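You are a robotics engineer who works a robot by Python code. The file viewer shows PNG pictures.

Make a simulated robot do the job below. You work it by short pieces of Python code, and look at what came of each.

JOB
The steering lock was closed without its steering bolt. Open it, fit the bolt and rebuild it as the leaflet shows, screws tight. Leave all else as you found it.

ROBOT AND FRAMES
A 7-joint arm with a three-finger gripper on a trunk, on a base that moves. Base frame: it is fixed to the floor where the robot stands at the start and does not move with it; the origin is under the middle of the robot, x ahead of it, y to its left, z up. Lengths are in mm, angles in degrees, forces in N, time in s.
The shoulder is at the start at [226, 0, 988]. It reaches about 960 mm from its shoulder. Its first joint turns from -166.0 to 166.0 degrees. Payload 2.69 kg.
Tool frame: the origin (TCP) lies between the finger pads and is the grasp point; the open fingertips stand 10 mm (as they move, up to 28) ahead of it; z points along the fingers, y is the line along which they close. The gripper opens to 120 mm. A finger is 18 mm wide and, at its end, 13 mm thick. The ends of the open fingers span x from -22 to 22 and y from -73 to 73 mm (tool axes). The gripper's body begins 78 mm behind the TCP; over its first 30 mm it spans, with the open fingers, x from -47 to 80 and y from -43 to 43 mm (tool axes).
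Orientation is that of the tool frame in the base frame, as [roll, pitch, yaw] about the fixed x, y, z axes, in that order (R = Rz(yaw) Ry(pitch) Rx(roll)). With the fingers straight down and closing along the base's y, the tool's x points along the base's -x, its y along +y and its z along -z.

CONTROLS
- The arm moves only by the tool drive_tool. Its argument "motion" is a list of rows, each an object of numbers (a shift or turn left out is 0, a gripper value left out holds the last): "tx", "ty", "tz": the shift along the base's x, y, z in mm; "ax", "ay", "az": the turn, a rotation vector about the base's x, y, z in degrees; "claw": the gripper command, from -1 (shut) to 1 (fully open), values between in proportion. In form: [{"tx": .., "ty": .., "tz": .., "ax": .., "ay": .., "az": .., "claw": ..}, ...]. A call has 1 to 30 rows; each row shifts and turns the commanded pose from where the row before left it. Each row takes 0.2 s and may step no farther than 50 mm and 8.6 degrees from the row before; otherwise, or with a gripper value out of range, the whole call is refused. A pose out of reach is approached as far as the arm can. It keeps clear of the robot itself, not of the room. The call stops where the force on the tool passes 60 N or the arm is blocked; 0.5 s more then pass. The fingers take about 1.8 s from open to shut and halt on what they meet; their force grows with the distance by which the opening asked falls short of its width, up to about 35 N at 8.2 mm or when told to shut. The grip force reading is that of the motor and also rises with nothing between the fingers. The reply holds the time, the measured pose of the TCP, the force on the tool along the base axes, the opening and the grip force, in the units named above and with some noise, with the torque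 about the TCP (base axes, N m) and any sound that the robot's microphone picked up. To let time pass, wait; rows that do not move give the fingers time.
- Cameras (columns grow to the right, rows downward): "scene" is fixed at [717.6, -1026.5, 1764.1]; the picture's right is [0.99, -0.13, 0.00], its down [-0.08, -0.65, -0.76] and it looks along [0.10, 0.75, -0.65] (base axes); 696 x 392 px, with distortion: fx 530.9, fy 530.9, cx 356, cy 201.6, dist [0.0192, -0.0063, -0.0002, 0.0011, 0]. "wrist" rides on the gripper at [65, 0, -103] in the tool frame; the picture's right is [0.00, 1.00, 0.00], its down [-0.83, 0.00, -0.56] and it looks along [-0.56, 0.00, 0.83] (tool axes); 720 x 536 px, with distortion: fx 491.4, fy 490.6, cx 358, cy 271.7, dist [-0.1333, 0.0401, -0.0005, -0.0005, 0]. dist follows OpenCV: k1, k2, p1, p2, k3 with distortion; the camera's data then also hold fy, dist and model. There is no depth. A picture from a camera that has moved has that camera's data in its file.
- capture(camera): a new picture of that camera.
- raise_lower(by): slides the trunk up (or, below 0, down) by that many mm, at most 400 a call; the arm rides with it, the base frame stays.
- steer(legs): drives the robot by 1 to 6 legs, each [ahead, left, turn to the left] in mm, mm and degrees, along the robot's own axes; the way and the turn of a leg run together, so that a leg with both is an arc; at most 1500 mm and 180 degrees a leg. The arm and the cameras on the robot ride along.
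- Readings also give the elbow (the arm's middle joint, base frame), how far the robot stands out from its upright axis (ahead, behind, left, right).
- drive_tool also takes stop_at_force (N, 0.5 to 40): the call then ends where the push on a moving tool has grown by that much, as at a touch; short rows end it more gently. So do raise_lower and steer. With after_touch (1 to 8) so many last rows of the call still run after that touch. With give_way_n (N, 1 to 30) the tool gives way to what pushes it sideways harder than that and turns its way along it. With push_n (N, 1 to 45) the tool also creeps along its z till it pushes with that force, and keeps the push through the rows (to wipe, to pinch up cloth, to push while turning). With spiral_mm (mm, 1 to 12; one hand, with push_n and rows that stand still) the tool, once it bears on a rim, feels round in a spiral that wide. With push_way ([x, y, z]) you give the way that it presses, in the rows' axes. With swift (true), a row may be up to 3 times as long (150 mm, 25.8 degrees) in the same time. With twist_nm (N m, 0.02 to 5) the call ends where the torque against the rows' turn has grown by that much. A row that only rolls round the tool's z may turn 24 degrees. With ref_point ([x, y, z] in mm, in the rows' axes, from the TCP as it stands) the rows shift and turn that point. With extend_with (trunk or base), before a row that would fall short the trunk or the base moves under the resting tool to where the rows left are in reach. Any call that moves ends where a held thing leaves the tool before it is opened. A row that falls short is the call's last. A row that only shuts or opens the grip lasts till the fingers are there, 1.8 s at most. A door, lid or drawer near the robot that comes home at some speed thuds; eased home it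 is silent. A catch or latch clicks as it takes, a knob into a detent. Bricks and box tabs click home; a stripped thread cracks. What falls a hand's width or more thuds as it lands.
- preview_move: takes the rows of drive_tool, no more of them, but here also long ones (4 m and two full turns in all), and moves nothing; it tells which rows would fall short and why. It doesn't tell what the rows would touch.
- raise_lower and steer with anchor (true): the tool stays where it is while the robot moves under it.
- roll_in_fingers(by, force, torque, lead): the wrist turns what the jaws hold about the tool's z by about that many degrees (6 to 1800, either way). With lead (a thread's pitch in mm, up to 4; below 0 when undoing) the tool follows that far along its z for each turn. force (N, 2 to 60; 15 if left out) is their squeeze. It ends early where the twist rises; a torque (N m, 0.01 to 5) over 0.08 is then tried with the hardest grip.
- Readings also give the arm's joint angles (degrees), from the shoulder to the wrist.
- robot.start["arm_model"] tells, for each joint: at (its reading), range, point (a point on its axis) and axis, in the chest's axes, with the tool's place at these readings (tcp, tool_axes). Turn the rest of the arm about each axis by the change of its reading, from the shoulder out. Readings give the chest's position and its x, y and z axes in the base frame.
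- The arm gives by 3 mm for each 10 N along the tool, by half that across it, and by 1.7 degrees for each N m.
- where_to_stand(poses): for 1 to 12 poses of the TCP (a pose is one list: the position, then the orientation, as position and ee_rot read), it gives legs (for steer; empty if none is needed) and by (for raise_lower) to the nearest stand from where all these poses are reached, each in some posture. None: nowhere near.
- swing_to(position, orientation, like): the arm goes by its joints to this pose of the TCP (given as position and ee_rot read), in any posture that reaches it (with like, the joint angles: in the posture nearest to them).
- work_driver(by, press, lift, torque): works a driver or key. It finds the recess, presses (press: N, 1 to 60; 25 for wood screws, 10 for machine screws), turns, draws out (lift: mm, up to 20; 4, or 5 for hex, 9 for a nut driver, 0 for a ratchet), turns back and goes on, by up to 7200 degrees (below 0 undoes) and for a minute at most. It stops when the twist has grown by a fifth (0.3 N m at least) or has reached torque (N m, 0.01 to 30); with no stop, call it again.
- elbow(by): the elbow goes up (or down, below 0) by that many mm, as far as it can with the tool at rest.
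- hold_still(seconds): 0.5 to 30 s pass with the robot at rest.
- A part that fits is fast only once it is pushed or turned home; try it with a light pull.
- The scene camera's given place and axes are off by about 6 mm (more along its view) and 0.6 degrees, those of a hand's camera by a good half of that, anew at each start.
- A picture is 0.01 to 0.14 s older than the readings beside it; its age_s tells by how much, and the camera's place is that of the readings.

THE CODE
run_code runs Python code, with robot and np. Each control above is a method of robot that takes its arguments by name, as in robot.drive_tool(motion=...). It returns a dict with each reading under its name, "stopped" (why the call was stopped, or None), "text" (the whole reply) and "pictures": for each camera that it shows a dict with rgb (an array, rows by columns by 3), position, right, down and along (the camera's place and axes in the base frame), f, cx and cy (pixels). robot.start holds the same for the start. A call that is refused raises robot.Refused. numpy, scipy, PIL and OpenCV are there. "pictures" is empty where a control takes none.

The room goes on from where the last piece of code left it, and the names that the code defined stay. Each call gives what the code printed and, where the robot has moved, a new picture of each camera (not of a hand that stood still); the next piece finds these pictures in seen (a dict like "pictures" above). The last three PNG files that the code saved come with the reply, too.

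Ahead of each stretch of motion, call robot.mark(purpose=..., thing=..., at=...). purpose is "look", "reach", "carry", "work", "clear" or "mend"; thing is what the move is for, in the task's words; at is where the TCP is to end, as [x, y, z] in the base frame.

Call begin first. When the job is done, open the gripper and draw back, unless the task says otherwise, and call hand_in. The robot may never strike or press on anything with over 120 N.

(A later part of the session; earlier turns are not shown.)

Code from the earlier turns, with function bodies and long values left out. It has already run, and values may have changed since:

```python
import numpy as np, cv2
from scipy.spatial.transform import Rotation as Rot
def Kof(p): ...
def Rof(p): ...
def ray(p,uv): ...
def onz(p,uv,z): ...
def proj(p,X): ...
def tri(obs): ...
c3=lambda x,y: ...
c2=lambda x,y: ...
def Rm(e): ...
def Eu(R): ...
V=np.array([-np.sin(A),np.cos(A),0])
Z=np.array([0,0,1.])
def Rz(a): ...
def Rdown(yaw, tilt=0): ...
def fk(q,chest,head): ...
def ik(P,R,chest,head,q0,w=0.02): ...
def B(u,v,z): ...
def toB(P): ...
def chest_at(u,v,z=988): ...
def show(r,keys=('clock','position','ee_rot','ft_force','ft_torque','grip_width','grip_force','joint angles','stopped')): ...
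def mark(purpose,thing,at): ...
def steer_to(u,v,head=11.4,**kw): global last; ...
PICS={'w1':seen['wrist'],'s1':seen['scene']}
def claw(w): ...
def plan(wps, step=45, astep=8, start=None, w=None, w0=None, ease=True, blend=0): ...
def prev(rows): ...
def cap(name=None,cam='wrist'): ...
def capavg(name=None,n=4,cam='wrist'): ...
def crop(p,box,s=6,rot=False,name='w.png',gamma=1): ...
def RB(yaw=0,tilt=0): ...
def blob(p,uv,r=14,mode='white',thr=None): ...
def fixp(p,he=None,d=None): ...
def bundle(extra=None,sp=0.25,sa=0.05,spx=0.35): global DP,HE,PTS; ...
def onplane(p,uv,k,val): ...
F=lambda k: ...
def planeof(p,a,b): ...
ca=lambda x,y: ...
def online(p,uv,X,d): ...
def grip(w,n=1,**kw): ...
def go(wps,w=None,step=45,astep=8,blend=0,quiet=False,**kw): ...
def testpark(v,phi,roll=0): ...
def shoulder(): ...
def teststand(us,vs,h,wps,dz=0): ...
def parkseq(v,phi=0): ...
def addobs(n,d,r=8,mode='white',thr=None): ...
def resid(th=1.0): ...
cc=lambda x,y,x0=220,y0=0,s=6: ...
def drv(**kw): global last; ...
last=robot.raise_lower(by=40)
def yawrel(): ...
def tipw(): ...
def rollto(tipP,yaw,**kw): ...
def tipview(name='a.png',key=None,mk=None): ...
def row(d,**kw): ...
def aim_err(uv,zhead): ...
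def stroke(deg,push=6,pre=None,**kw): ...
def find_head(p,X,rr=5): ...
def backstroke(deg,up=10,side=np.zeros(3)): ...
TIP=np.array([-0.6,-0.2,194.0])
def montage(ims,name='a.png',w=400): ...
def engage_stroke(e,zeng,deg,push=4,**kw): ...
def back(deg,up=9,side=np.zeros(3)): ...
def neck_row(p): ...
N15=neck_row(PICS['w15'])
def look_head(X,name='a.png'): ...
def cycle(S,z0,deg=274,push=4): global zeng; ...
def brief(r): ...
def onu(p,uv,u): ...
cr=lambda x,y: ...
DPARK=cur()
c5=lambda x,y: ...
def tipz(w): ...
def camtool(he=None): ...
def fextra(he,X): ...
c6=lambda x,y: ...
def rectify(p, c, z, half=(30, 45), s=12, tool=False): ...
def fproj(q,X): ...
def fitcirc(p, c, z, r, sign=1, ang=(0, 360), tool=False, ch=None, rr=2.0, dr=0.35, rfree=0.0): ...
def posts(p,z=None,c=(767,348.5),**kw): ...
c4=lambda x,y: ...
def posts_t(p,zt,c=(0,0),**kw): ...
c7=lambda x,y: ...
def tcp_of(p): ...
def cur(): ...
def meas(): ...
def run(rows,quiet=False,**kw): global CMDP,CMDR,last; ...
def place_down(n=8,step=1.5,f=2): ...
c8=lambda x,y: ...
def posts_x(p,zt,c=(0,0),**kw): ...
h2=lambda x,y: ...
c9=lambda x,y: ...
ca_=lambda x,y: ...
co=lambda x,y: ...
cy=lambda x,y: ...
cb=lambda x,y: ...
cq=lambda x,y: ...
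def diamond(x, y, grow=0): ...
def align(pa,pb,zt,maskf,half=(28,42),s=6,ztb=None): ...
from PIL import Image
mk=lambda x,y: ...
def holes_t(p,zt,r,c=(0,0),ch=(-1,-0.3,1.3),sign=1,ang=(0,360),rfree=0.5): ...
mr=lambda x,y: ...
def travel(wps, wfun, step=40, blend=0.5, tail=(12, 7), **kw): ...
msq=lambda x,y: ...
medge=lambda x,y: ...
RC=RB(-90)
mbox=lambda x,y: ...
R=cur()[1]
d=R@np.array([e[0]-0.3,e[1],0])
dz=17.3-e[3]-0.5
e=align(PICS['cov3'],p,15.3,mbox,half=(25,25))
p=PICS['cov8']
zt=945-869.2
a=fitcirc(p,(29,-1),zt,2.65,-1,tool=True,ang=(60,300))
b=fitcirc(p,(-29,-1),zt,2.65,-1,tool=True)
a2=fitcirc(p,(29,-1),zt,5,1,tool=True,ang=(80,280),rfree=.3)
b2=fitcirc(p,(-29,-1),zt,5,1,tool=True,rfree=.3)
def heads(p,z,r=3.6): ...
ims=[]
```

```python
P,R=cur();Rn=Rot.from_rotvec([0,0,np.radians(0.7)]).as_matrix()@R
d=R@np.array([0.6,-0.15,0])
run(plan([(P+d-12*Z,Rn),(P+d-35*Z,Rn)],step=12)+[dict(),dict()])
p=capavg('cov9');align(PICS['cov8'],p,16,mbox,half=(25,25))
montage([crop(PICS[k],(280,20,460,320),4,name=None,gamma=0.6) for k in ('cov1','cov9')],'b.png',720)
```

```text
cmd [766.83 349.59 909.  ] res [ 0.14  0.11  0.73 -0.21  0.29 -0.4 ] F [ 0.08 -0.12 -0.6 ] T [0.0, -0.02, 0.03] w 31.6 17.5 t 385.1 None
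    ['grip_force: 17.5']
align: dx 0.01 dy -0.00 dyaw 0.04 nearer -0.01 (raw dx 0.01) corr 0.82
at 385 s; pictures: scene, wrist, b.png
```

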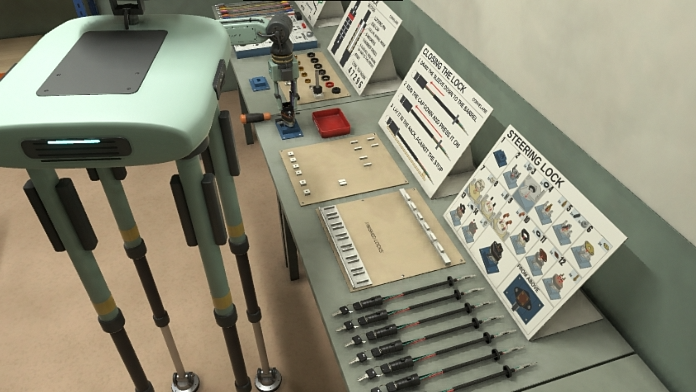

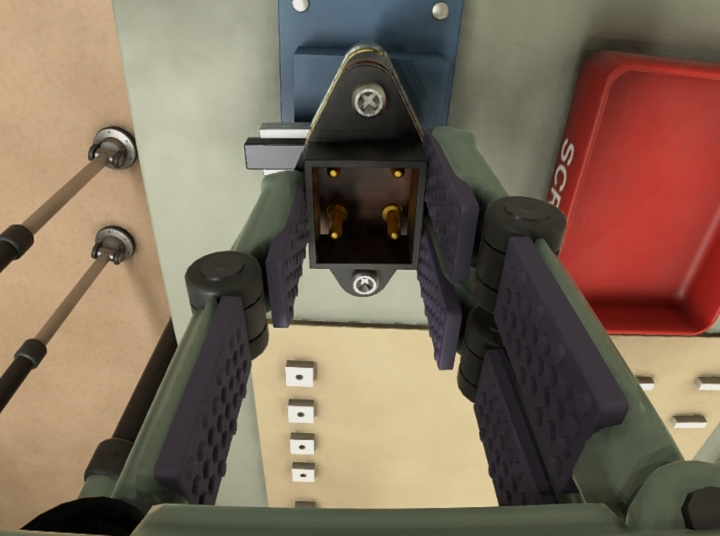

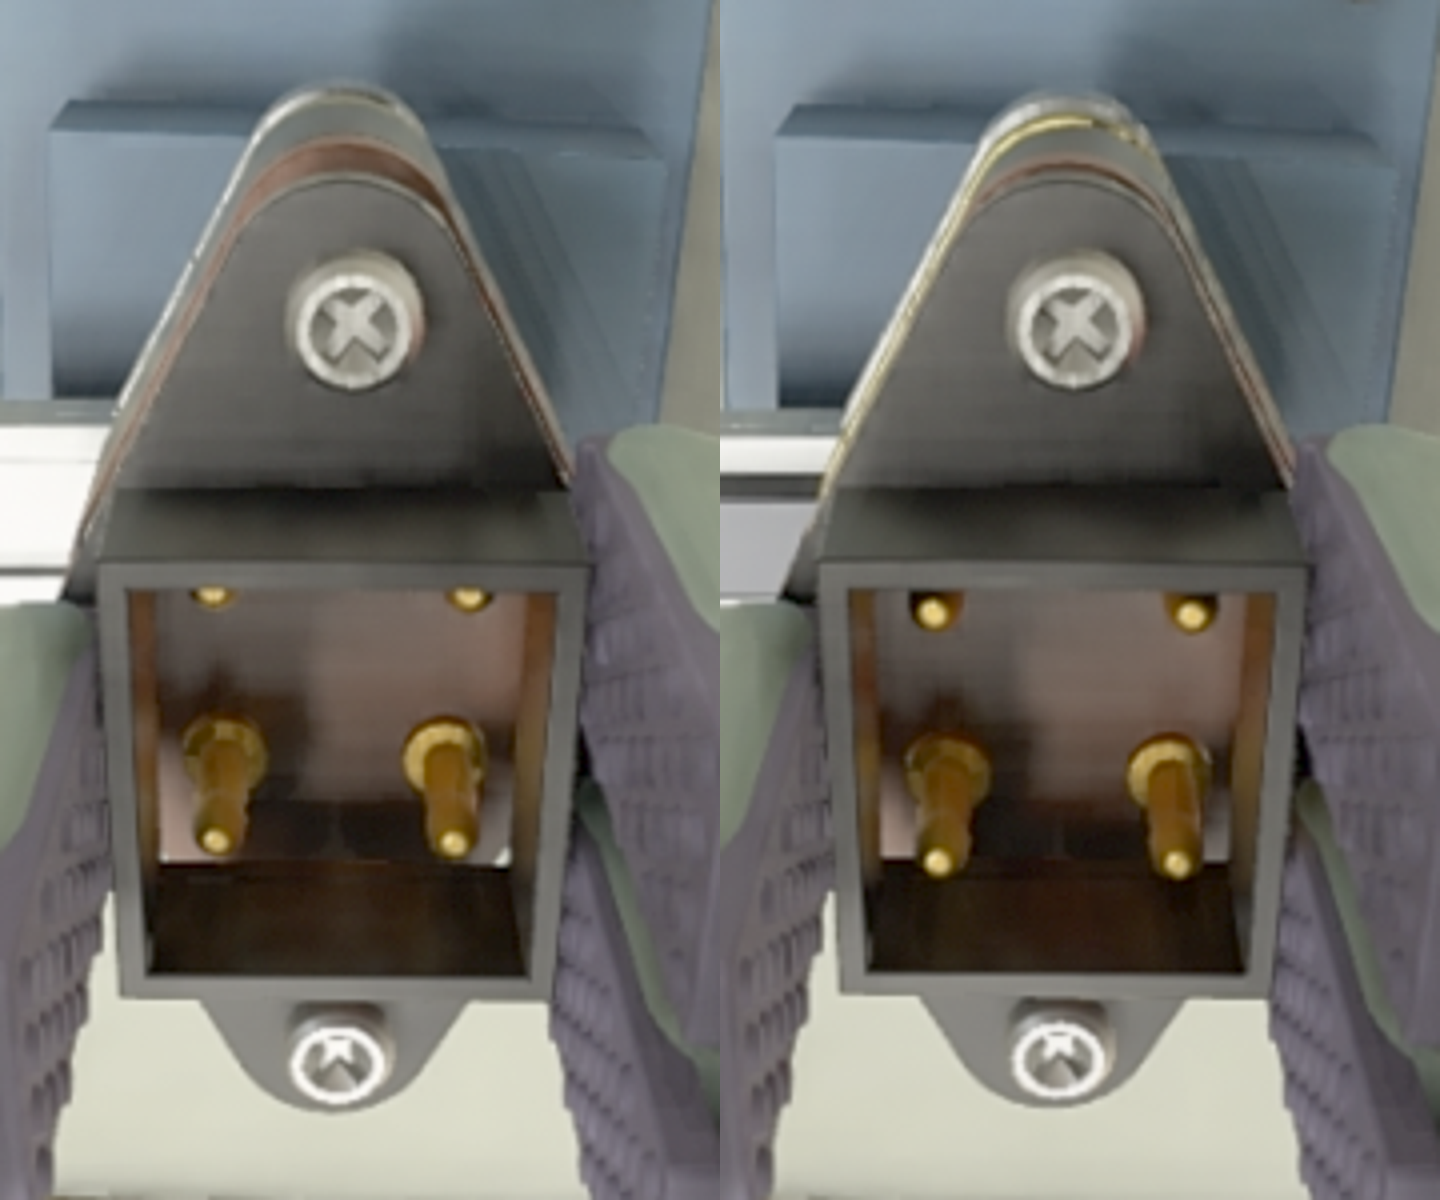

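```python
q=camtool()
def blob(p,uv,r=3.2):
    g=p['rgb'].astype(float)@np.array([.4,.5,.1]);c=np.array(uv,float)
    for it in range(6):
        yy,xx=np.mgrid[int(c[1])-6:int(c[1])+8,int(c[0])-6:int(c[0])+8];G=g[yy,xx];m=np.hypot(xx-c[0],yy-c[1])<r
        w=np.clip(G-0.5*(G[m].max()+np.percentile(G[m],10)),0,None)*m;c=np.array([(w*xx).sum(),(w*yy).sum()])/w.sum()
    return c
# pins: 0 (-u,-v) 1 (-u,+v) 2 (+u,-v) 3 (+u,+v)
obs={'b10':{0:(326,207),1:(406,207.5),2:(328,267),3:(403,268)},
     'cov8':{0:(337.5,182),2:(387.5,182)},
     'cov9':{0:(334,235),1:(333,172.5),2:(394,235.5),3:(397.5,173)}}
obs['b10']={0:(326,207),1:(406,207.5),2:(328,267),3:(403,268)}
for k in obs:
    for j in obs[k]: obs[k][j]=blob(PICS[k],obs[k][j])
print(obs)
def post_px(k,zt,cs,angs):
    return [fproj(q,np.r_[fitcirc(PICS[k],c,zt,2.65,-1,tool=True,ang=a)[0],zt][None])[0] for c,a in zip(cs,angs)]
pp={'b10':post_px('b10',20.9,[(-.3,-29),(-.3,29)],[(0,360)]*2),'cov8':post_px('cov8',75.8,[(-28,0),(30,0)],[(0,360),(60,300)])}
# near tip of the brown plate in cov8 and cov9
t8=fitcirc(PICS['cov8'],(30,0),75.8,8.4,1,tool=True,ang=(115,245),ch=(1,-.5,-.5),rfree=0);t9=fitcirc(PICS['cov9'],(29,0),40.5,8.4,1,tool=True,ang=(135,225),ch=(1,-.5,-.5),rfree=0,dr=.2);print(t8,t9)
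def L2T(X,t):
    th=np.radians(t[3]);x,y=-X[...,0],X[...,1]
    return np.stack([t[0]+x*np.cos(th)+y*np.sin(th),t[1]-x*np.sin(th)+y*np.cos(th),t[2]-X[...,2]],-1)
from scipy.optimize import least_squares
def res(x):
    pins=np.c_[x[:8].reshape(4,2),np.full(4,x[8])];T={k:x[9+4*i:13+4*i] for i,k in enumerate(obs)};r=[]
    for k in obs:
        for j,uv in obs[k].items(): r+=list(fproj(q,L2T(pins[j][None],T[k]))[0]-uv)
        if k in pp:
            for v,uv in zip((-29.05,29.05),pp[k]): r+=list(fproj(q,L2T(np.array([[0,v,0.]]),T[k]))[0]-uv)
    r.append((T['cov8'][2]-T['cov9'][2]-35.2)/2)
    return r
x0=np.r_[-9,-10,-9,10,9,-10,9,10,15,0,0,21,0,1,0,76,90,0,0,40,90]
s=least_squares(res,x0);print(s.x[:9],s.x[9:].reshape(3,4),np.array(s.fun))
```

```text
{'b10': {0: array([326.14, 204.2 ]), 1: array([407.1 , 204.53]), 2: array([328.28, 265.71]), 3: array([403.53, 265.89])}, 'cov8': {0: array([337.35, 182.63]), 2: array([387.45, 182.41])}, 'cov9': {0: array([333.44, 234.74]), 1: array([332.84, 172.81]), 2: array([393.19, 235.14]), 3: array([397.12, 173.48])}}
(array([30.44, -0.45]), 8.4, np.float64(25.7)) (array([29.27,  0.23]), 8.4, np.float64(9.1))
[ -9.58 -10.07  -9.51   9.96   8.54 -10.07   8.62  10.01  15.47] [[-0.54  0.11 21.17  0.2 ]
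 [ 1.03  0.12 75.82 90.45]
 [-0.92  0.27 40.99 89.52]] [-0.14  0.14 -0.01  0.13  0.05 -0.11 -0.03 -0.07  0.03 -0.1   0.12 -0.02 -0.16 -0.12  0.01 -0.08  0.12  0.02  0.04  0.16 -0.01 -0.08 -0.13 -0.01
  0.09  0.14  0.06 -0.03 -0.19]
at 385 s; pictures: none, as the robot has not moved
```

```python
P,R=cur()
run([row(R@np.array([-0.8,0,2.0])),dict(tz=-2),dict(),dict()])
p=capavg('cov10')
obs['cov10']={j:blob(p,obs['cov9'][j]+np.array([0,6])) for j in range(4)};print(obs['cov10'])
x0=np.r_[s.x,0,0,37,90]
def res2(x):
    r=res(x);return r+[(x[9+4*2+2]-x[9+4*3+2]-4)/1.0]
s2=least_squares(res2,x0);print(s2.x[:9],s2.x[9:].reshape(-1,4),np.abs(s2.fun).max())
montage([crop(PICS[k],(280,20,460,320),4,name=None,gamma=0.6) for k in ('cov0','cov10')],'b.png',720)
```

```text
cmd [766.87 348.8  905.  ] res [ 0.48 -0.55  0.39 -0.21  0.29 -0.4 ] F [ 0.8  -0.06 -2.2 ] T [-0.01, -0.04, -0.01] w 31.6 17.1 t 386.0 None
    ['grip_force: 17.1']
{0: array([332.05, 240.36]), 1: array([330.91, 176.62]), 2: array([393.48, 241.08]), 3: array([397.57, 177.9 ])}
[ -9.57 -10.08  -9.54   9.99   8.55 -10.07   8.61   9.99  15.47] [[-0.55  0.1  21.19  0.2 ]
 [ 1.06  0.11 75.75 90.44]
 [-0.83  0.27 40.79 89.51]
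 [-0.36  0.03 36.65 89.42]] 0.26576946119431
at 386 s; pictures: scene, wrist, b.png
```

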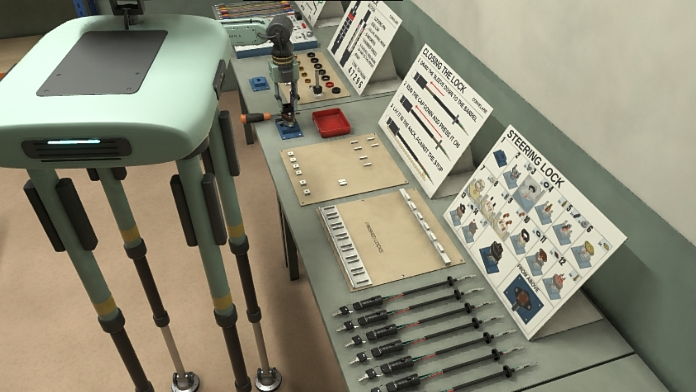

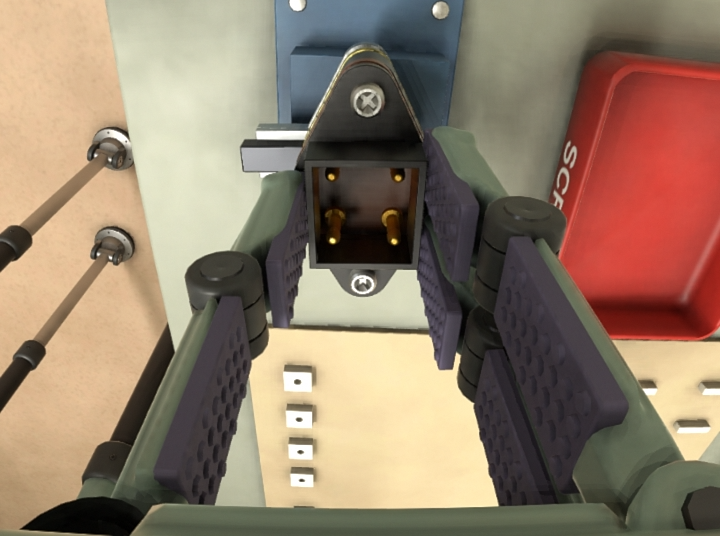

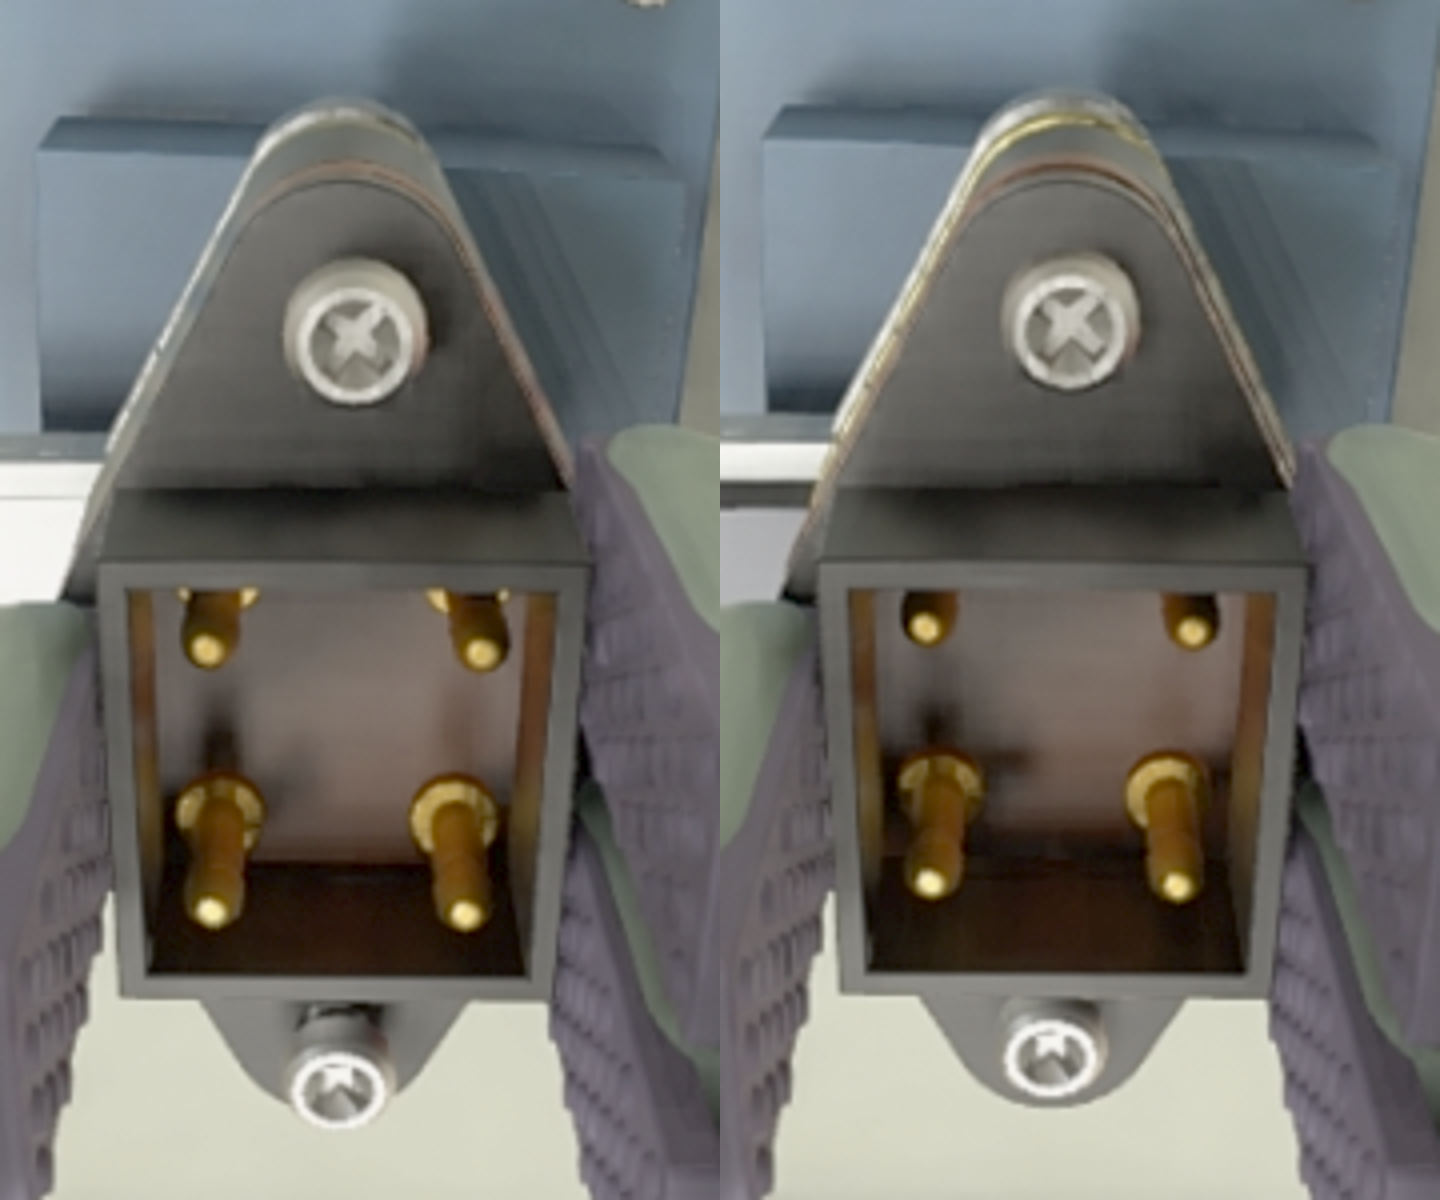

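```python
for k in ('cov8','cov9','cov10'):
    heads(PICS[k],24.85)
heads(PICS['cov0'],20.5);heads(PICS['cov0'],21)
r=robot.hold_still(seconds=0.5);print(toB(r['ft_force']),r['ft_torque'])
align(PICS['cov8'],PICS['cov10'],16,mbox,half=(25,25))
```

```text
heads (array([29.09,  0.52]), 3.62, np.float64(109.7)) (array([-29.  ,   0.18]), 3.82, np.float64(119.5)) [0.05 0.35] 58.09916731497004
heads (array([29.1 ,  0.52]), 3.62, np.float64(113.2)) (array([-29.01,   0.17]), 3.81, np.float64(116.1)) [0.04 0.35] 58.113117624922054
heads (array([29. ,  0.2]), 3.58, np.float64(117.1)) (array([-28.99,  -0.5 ]), 3.71, np.float64(117.7)) [ 0.01 -0.15] 57.99870244260952
heads (array([29.23,  0.46]), 3.53, np.float64(130.2)) (array([-29.02,   0.04]), 3.66, np.float64(51.3)) [0.11 0.25] 58.25619968395071
heads (array([29.09,  0.47]), 3.55, np.float64(130.1)) (array([-29.39,   0.05]), 3.67, np.float64(51.2)) [-0.15  0.26] 58.47854548848625
[-0.43 -0.12 -1.8 ] [-0.02, 0.01, 0.04]
align: dx 0.02 dy -0.01 dyaw 0.03 nearer 0.01 (raw dx 0.01) corr 0.80
at 387 s; pictures: scene, wrist
```

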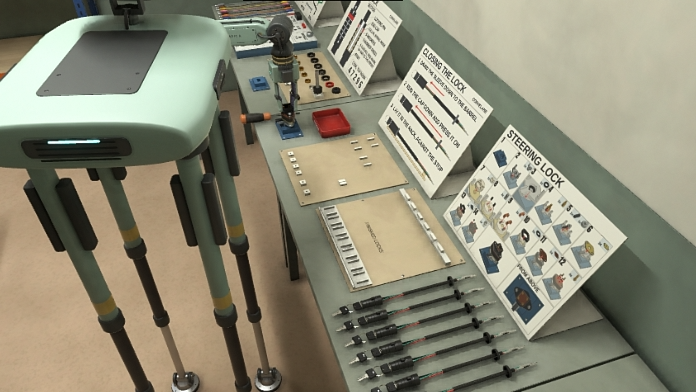

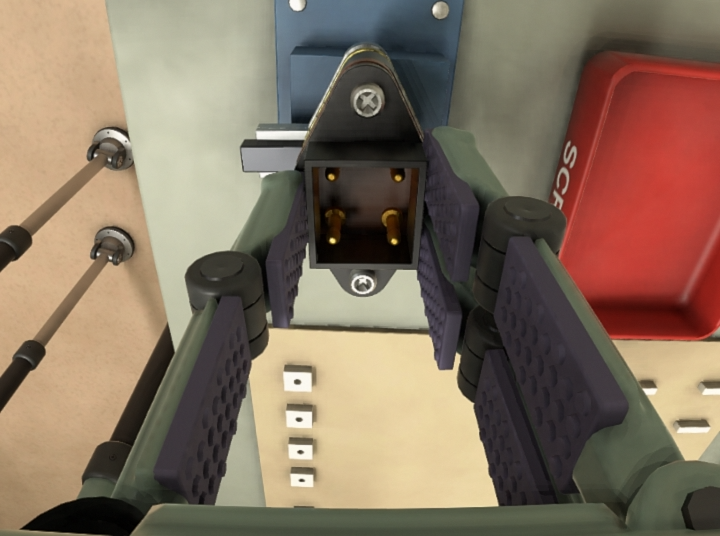

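```python
P,R=cur()
run([row(R@np.array([0,-0.3,1.0]))]+[dict(tz=-0.8)]*5,stop_at_force=4)
p=capavg('cov11');align(PICS['cov8'],p,16,mbox,half=(25,25))
obs['cov11']={j:blob(p,obs['cov10'][j]+np.array([0,5])) for j in range(4)}
s3=least_squares(res2,np.r_[s2.x,0,0,33,90]);print(s3.x[9:].reshape(-1,4),np.abs(s3.fun).max())
heads(p,21.5)
montage([crop(PICS[k],(280,20,460,320),4,name=None,gamma=0.6) for k in ('cov0','cov11')],'b.png',720)
```

```text
cmd [766.57 348.78 900.  ] res [-0.08 -1.61  1.63 -0.21  0.29 -0.4 ] F [0.33 0.65 1.5 ] T [-0.03, 0.0, -0.03] w 31.6 17.4 t 388.2 None
align: dx 0.07 dy -0.01 dyaw 0.07 nearer 0.06 (raw dx 0.03) corr 0.82
[[-0.55  0.1  21.19  0.2 ]
 [ 1.06  0.11 75.75 90.44]
 [-0.83  0.27 40.78 89.5 ]
 [-0.36  0.03 36.64 89.41]
 [ 0.42  0.47 32.71 89.65]] 0.2656871114691626
heads (array([29.45,  0.59]), 3.51, np.float64(112.0)) (array([-28.46,  -0.03]), 3.78, np.float64(57.5)) [0.5  0.28] 57.91832860517885
at 388 s; pictures: scene, wrist, b.png
```

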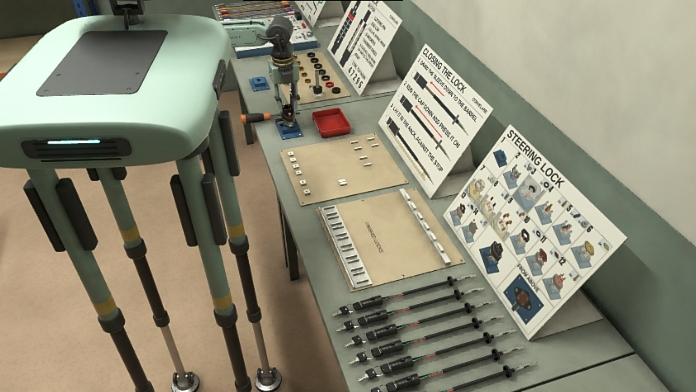

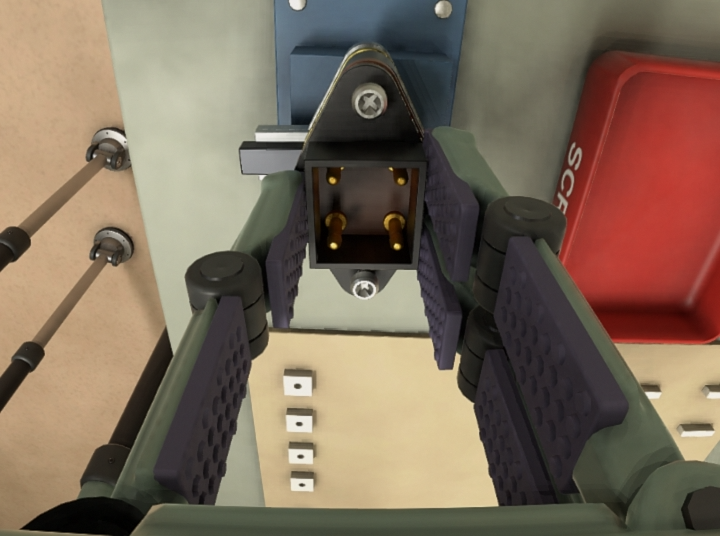

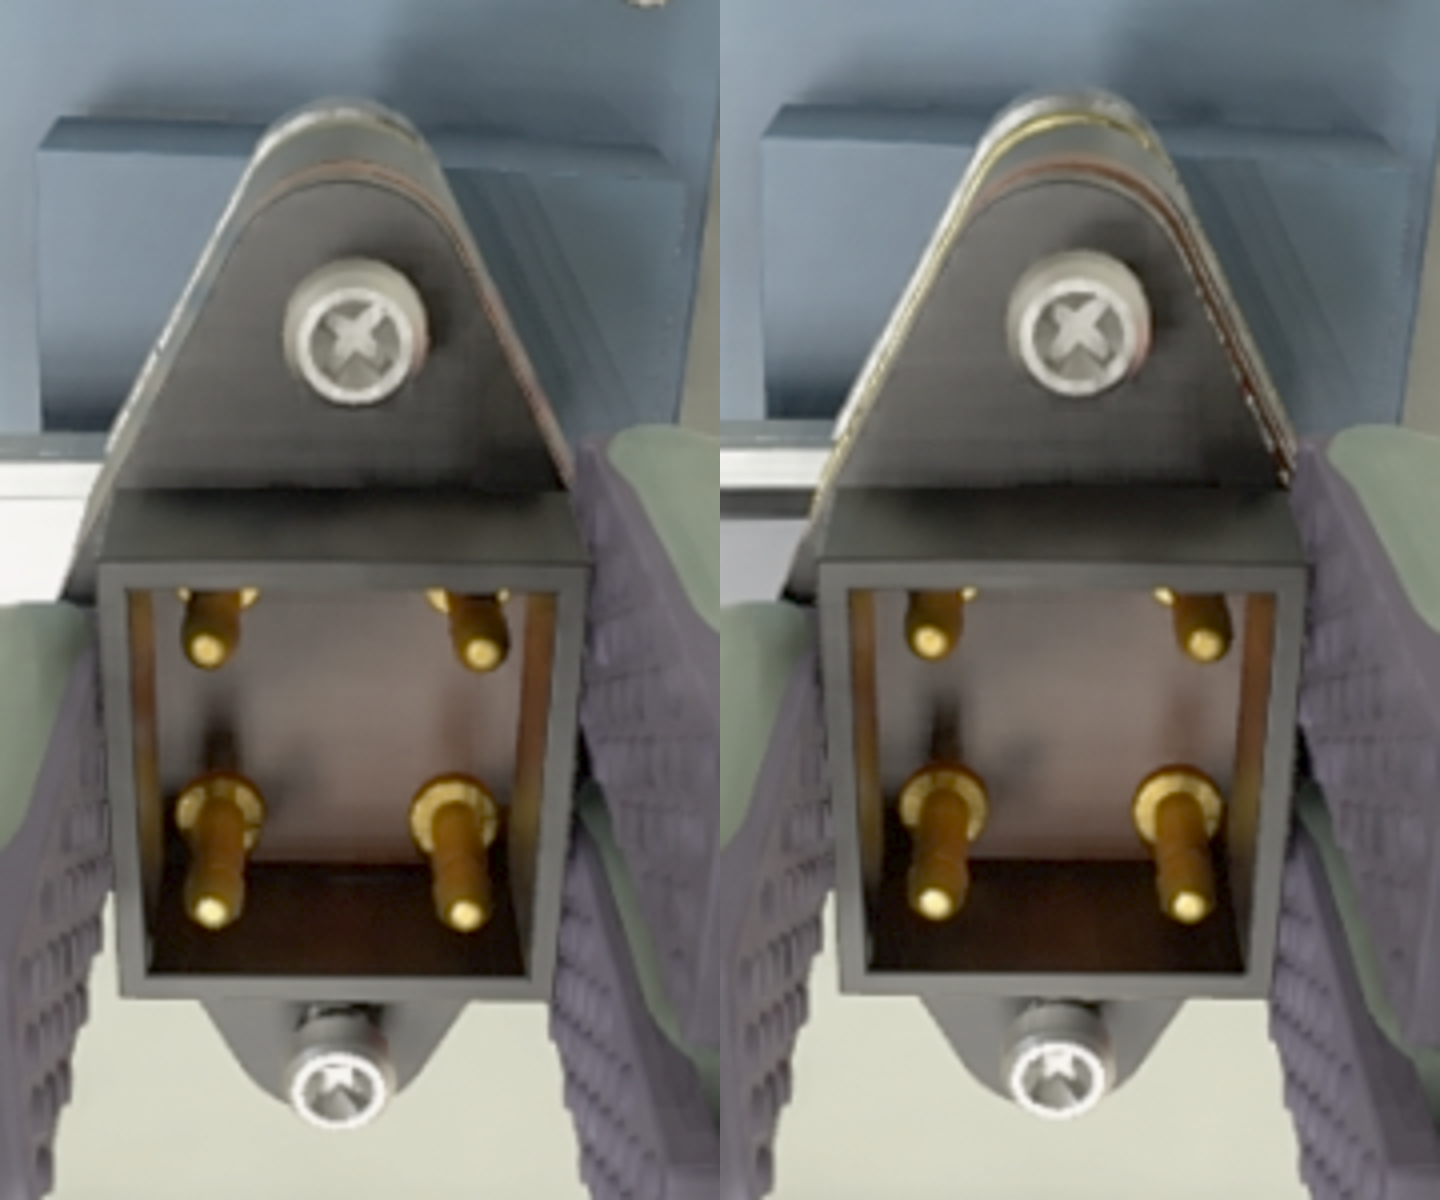

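```python
print(TIP,N15,DPARK if 'DPARK' in globals() else None)
for k in ('w10','w11','w12','w13','w14','w15','w16','w17','w18','w19','w20','w21'):
    P,R=tcp_of(PICS[k]);print(k,toB(P),toB(R[:,2]))
montage([Image.fromarray(PICS[k]['rgb']) for k in ('w10','w11','w12','w13','w14','w15','w16','w17','w18','w19','w20','w21')],'a.png',480)
```

```text
[ -1.67  -0.2  194.  ] 101.0889423076923 (array([532.6, 549.2, 819.3]), array([[-0.07, -0.19,  0.98],
       [-0.01,  0.98,  0.19],
       [-1.  ,  0.  , -0.07]]))
w10 [654.02 430.37 837.14] [ 0.37  0.   -0.93]
w11 [630.1  432.55 817.53] [ 1.   -0.   -0.06]
w12 [632.76 431.33 818.92] [ 1.    0.   -0.06]
w13 [ 765.44  376.96 1101.65] [ 0. -0. -1.]
w14 [ 769.02  380.47 1081.25] [-0.   -0.01 -1.  ]
w15 [ 764.26  386.86 1072.43] [-0.   -0.01 -1.  ]
w16 [ 766.45  379.02 1068.21] [-0.    0.01 -1.  ]
w17 [ 770.16  320.   1071.48] [-0. -0. -1.]
w18 [630.14 432.12 905.45] [ 1.   -0.   -0.08]
w19 [630.6  433.74 819.26] [ 1.   -0.01 -0.07]
w20 [630.68 432.91 819.55] [ 1.   -0.01 -0.08]
w21 [767.13 347.79 945.05] [ 0. -0. -1.]
at 388 s; pictures: a.png
```

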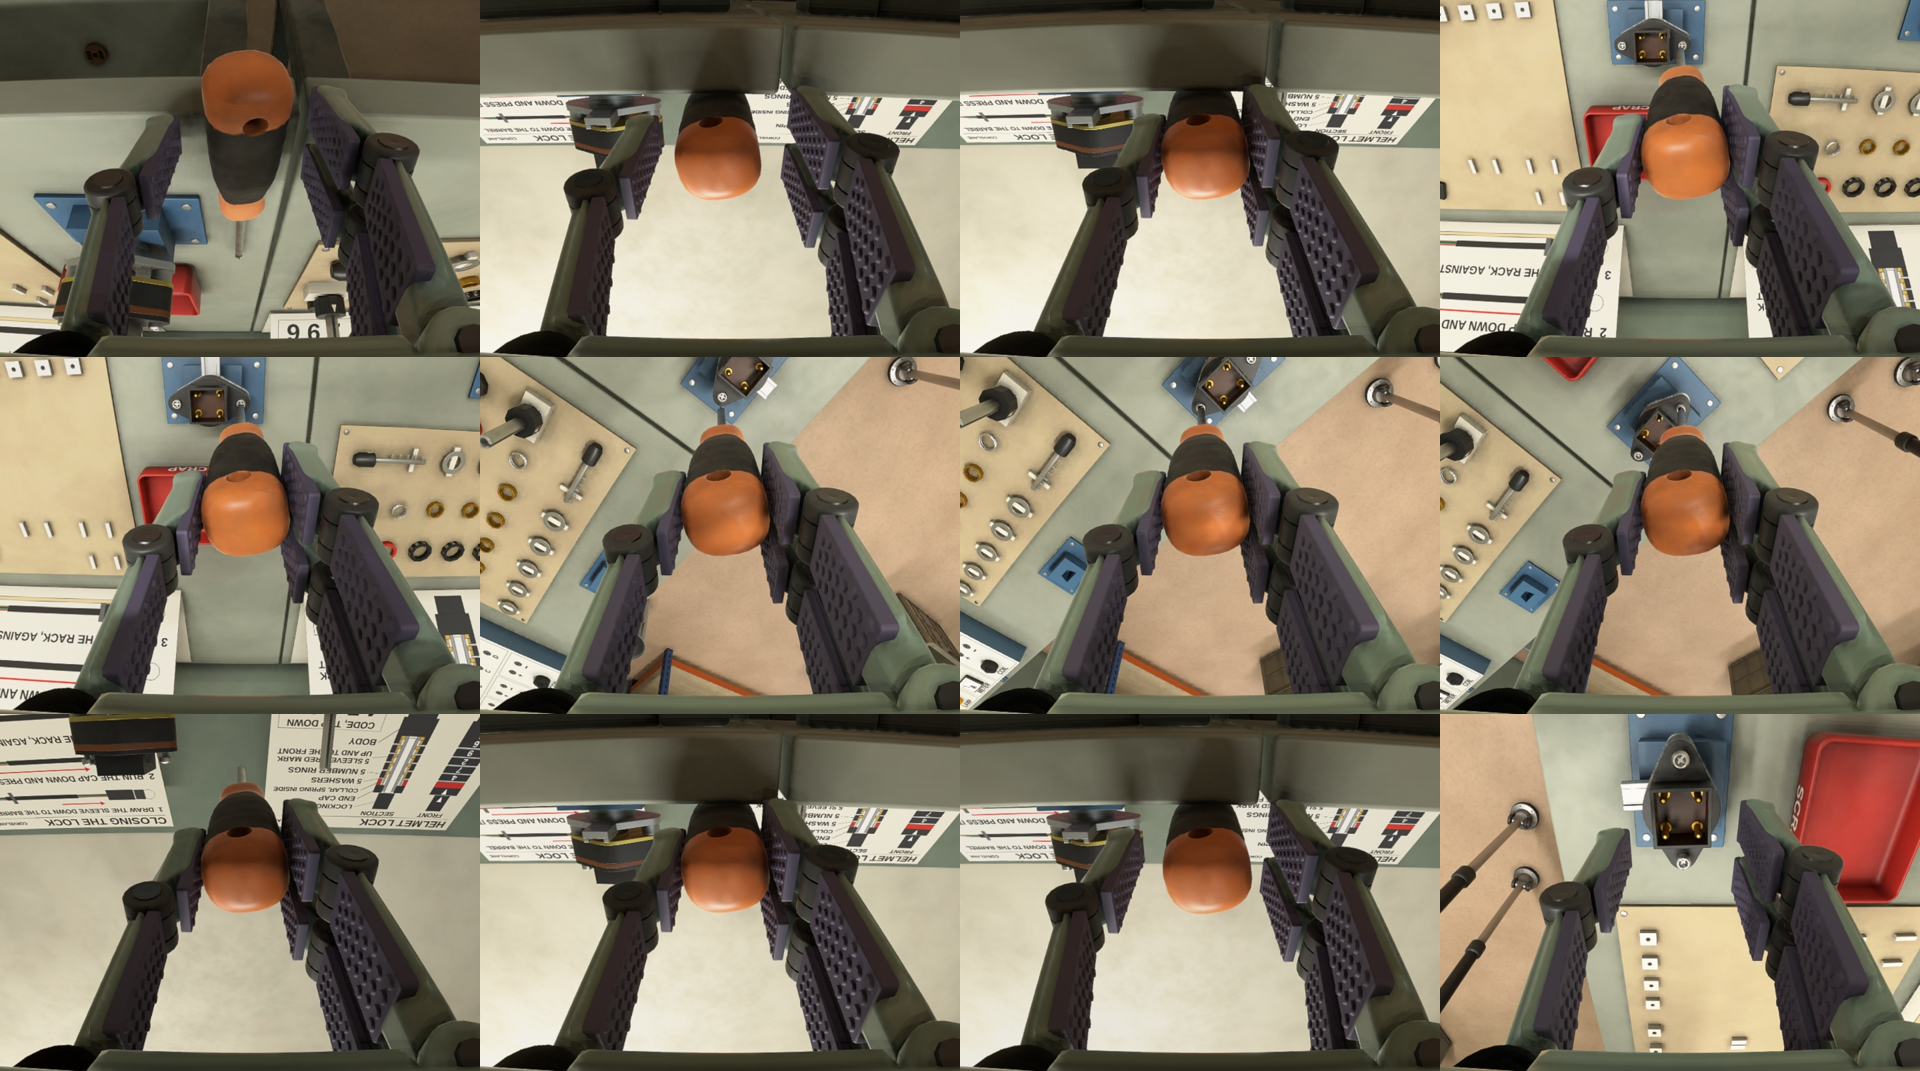

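```python
RH=RB(-0.3,85.7)
P,R=cur()
st=(P+28*Z,R)
wps=[(B(760,355,945),RB(-84,3)),(B(690,405,945),RB(-35,42)),(B(629,433.1,895),RH),(B(630.65,433.1,845),RH)]
rowsD=plan(wps,start=st,step=42,astep=8.2,blend=0.6,w=54)
prev([dict(tz=8),dict(tz=20)]+rowsD+[dict(tz=-25)])
print(last['joints'] if 'joints' in last else [k for k in last.keys()])
```

```text
21 every row is in reach
['stopped', 'text', 'clock', 'position', 'ee_rot', 'ft_force', 'ft_torque', 'grip_width', 'grip_force', 'joint angles', 'elbow', "joints allow a turn about the tool's z of", 'trunk travel left (down, up)', 'robot x, y, heading', 'stands out', 'chest position', 'chest axes', 'pictures']
at 388 s; pictures: scene, wrist
```

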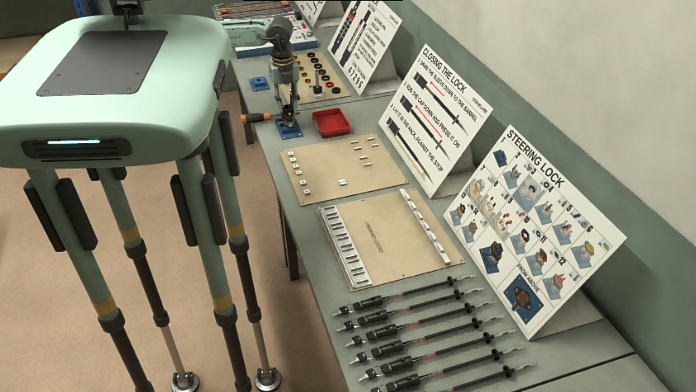

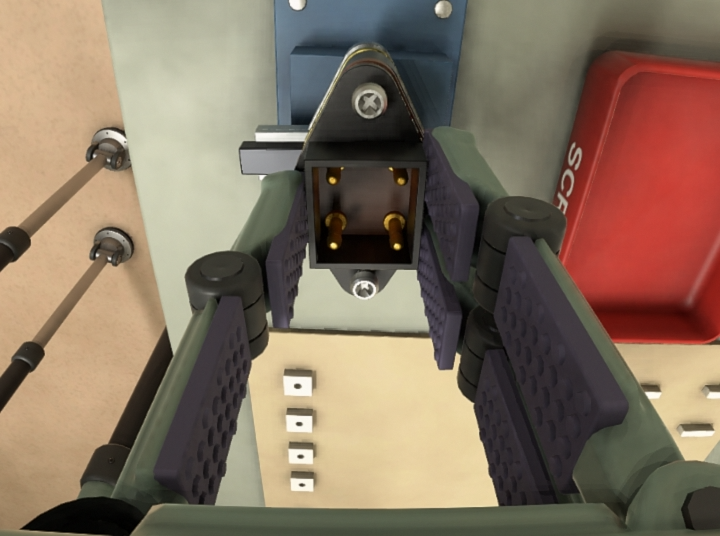

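```python
mark('clear','black cover',P+28*Z)
run([dict(claw=claw(44)),dict(tz=8),dict(tz=20)],quiet=True)
p=capavg('cov12')
mark('reach','screwdriver',B(630.65,433.9,819.3))
run(rowsD+[row(0.6*V-16*Z),row(0.2*V-9*Z),dict()])
p=capavg('w24')
montage([Image.fromarray(PICS[k]['rgb']) for k in ('w11','w20','w24','cov12')],'a.png',480)
montage([crop(PICS[k],(260,80,480,320),3,name=None,gamma=0.8) for k in ('w11','w20','w24')],'b.png',660)
```

```text
cmd [630.65 433.9  820.  ] res [ 0.96  0.79  1.59  0.41 -0.22 -0.52] F [0.61 0.49 0.2 ] T [0.02, -0.01, -0.03] w 53.9 0.1 t 394.1 None
at 394 s; pictures: scene, wrist, a.png, b.png
```

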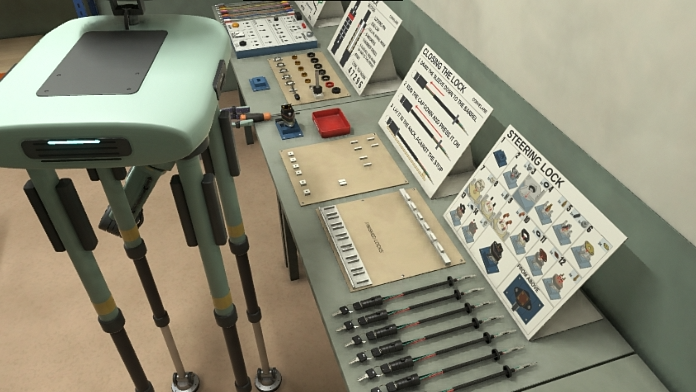

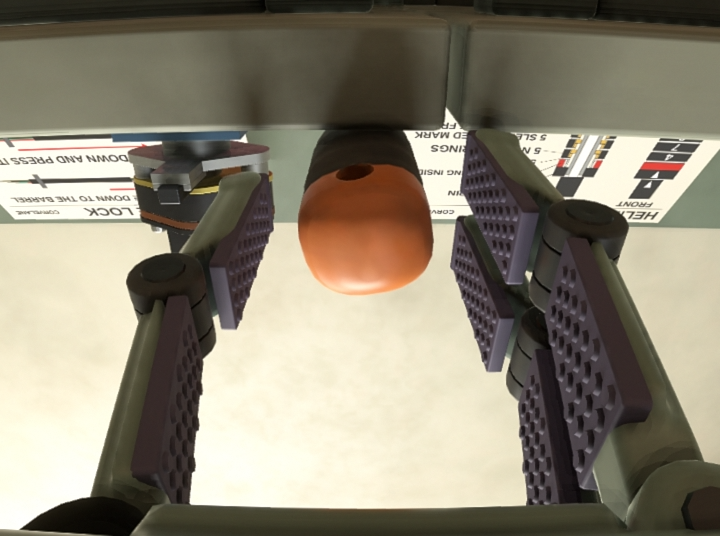

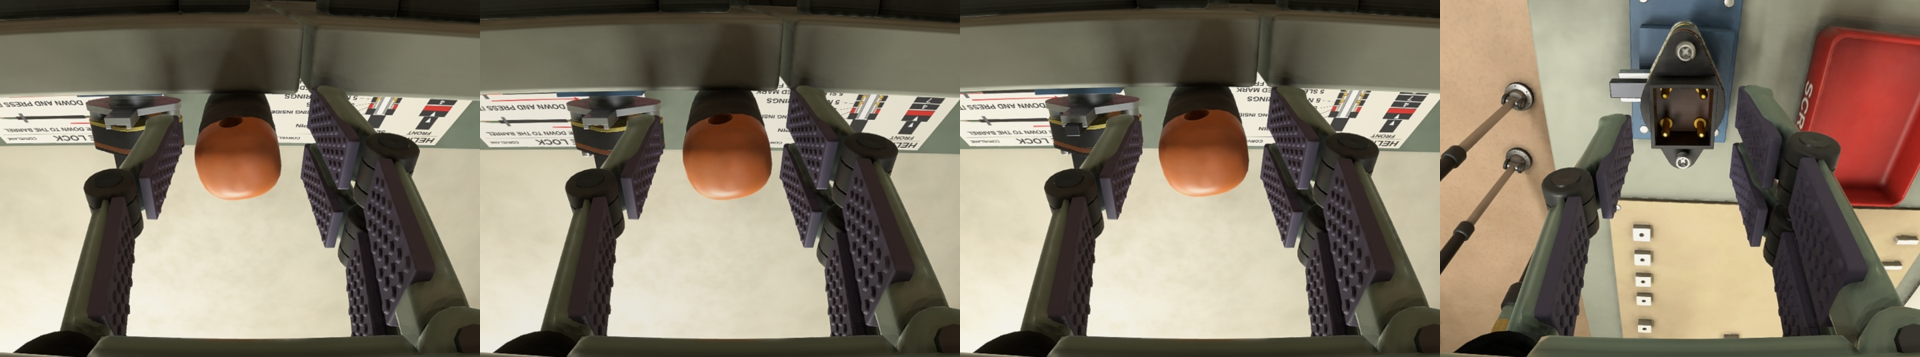

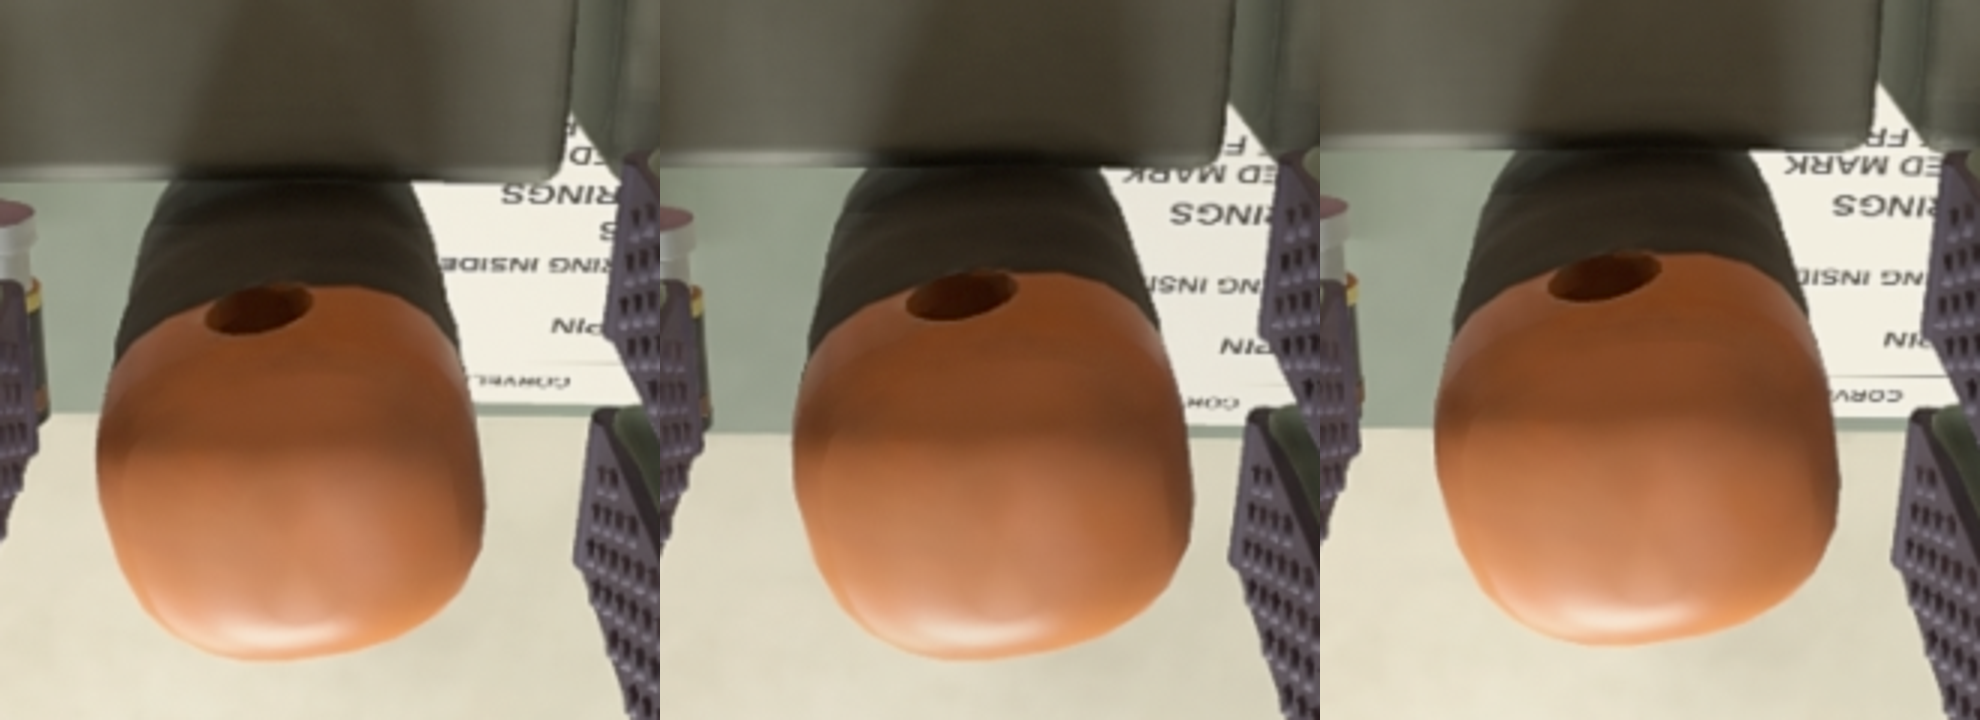

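```python
RH=RB(-0.3,86.6)
P,R=cur()
run(plan([(P-1.6*Z+0.1*V,RH)])+[dict(claw=-1),dict()])
p=capavg('w25')
montage([crop(PICS[k],(260,80,480,320),3,name=None,gamma=0.8) for k in ('w12','w19','w25')],'b.png',660)
```

```text
cmd [630.65 434.   818.4 ] res [ 1.42  0.66  0.8   0.22 -0.11 -0.61] F [0.26 0.25 1.2 ] T [0.0, 0.0, 0.0] w 32.8 35.1 t 395.4 None
    ['grip_force: 35.1']
at 395 s; pictures: scene, wrist, b.png
```

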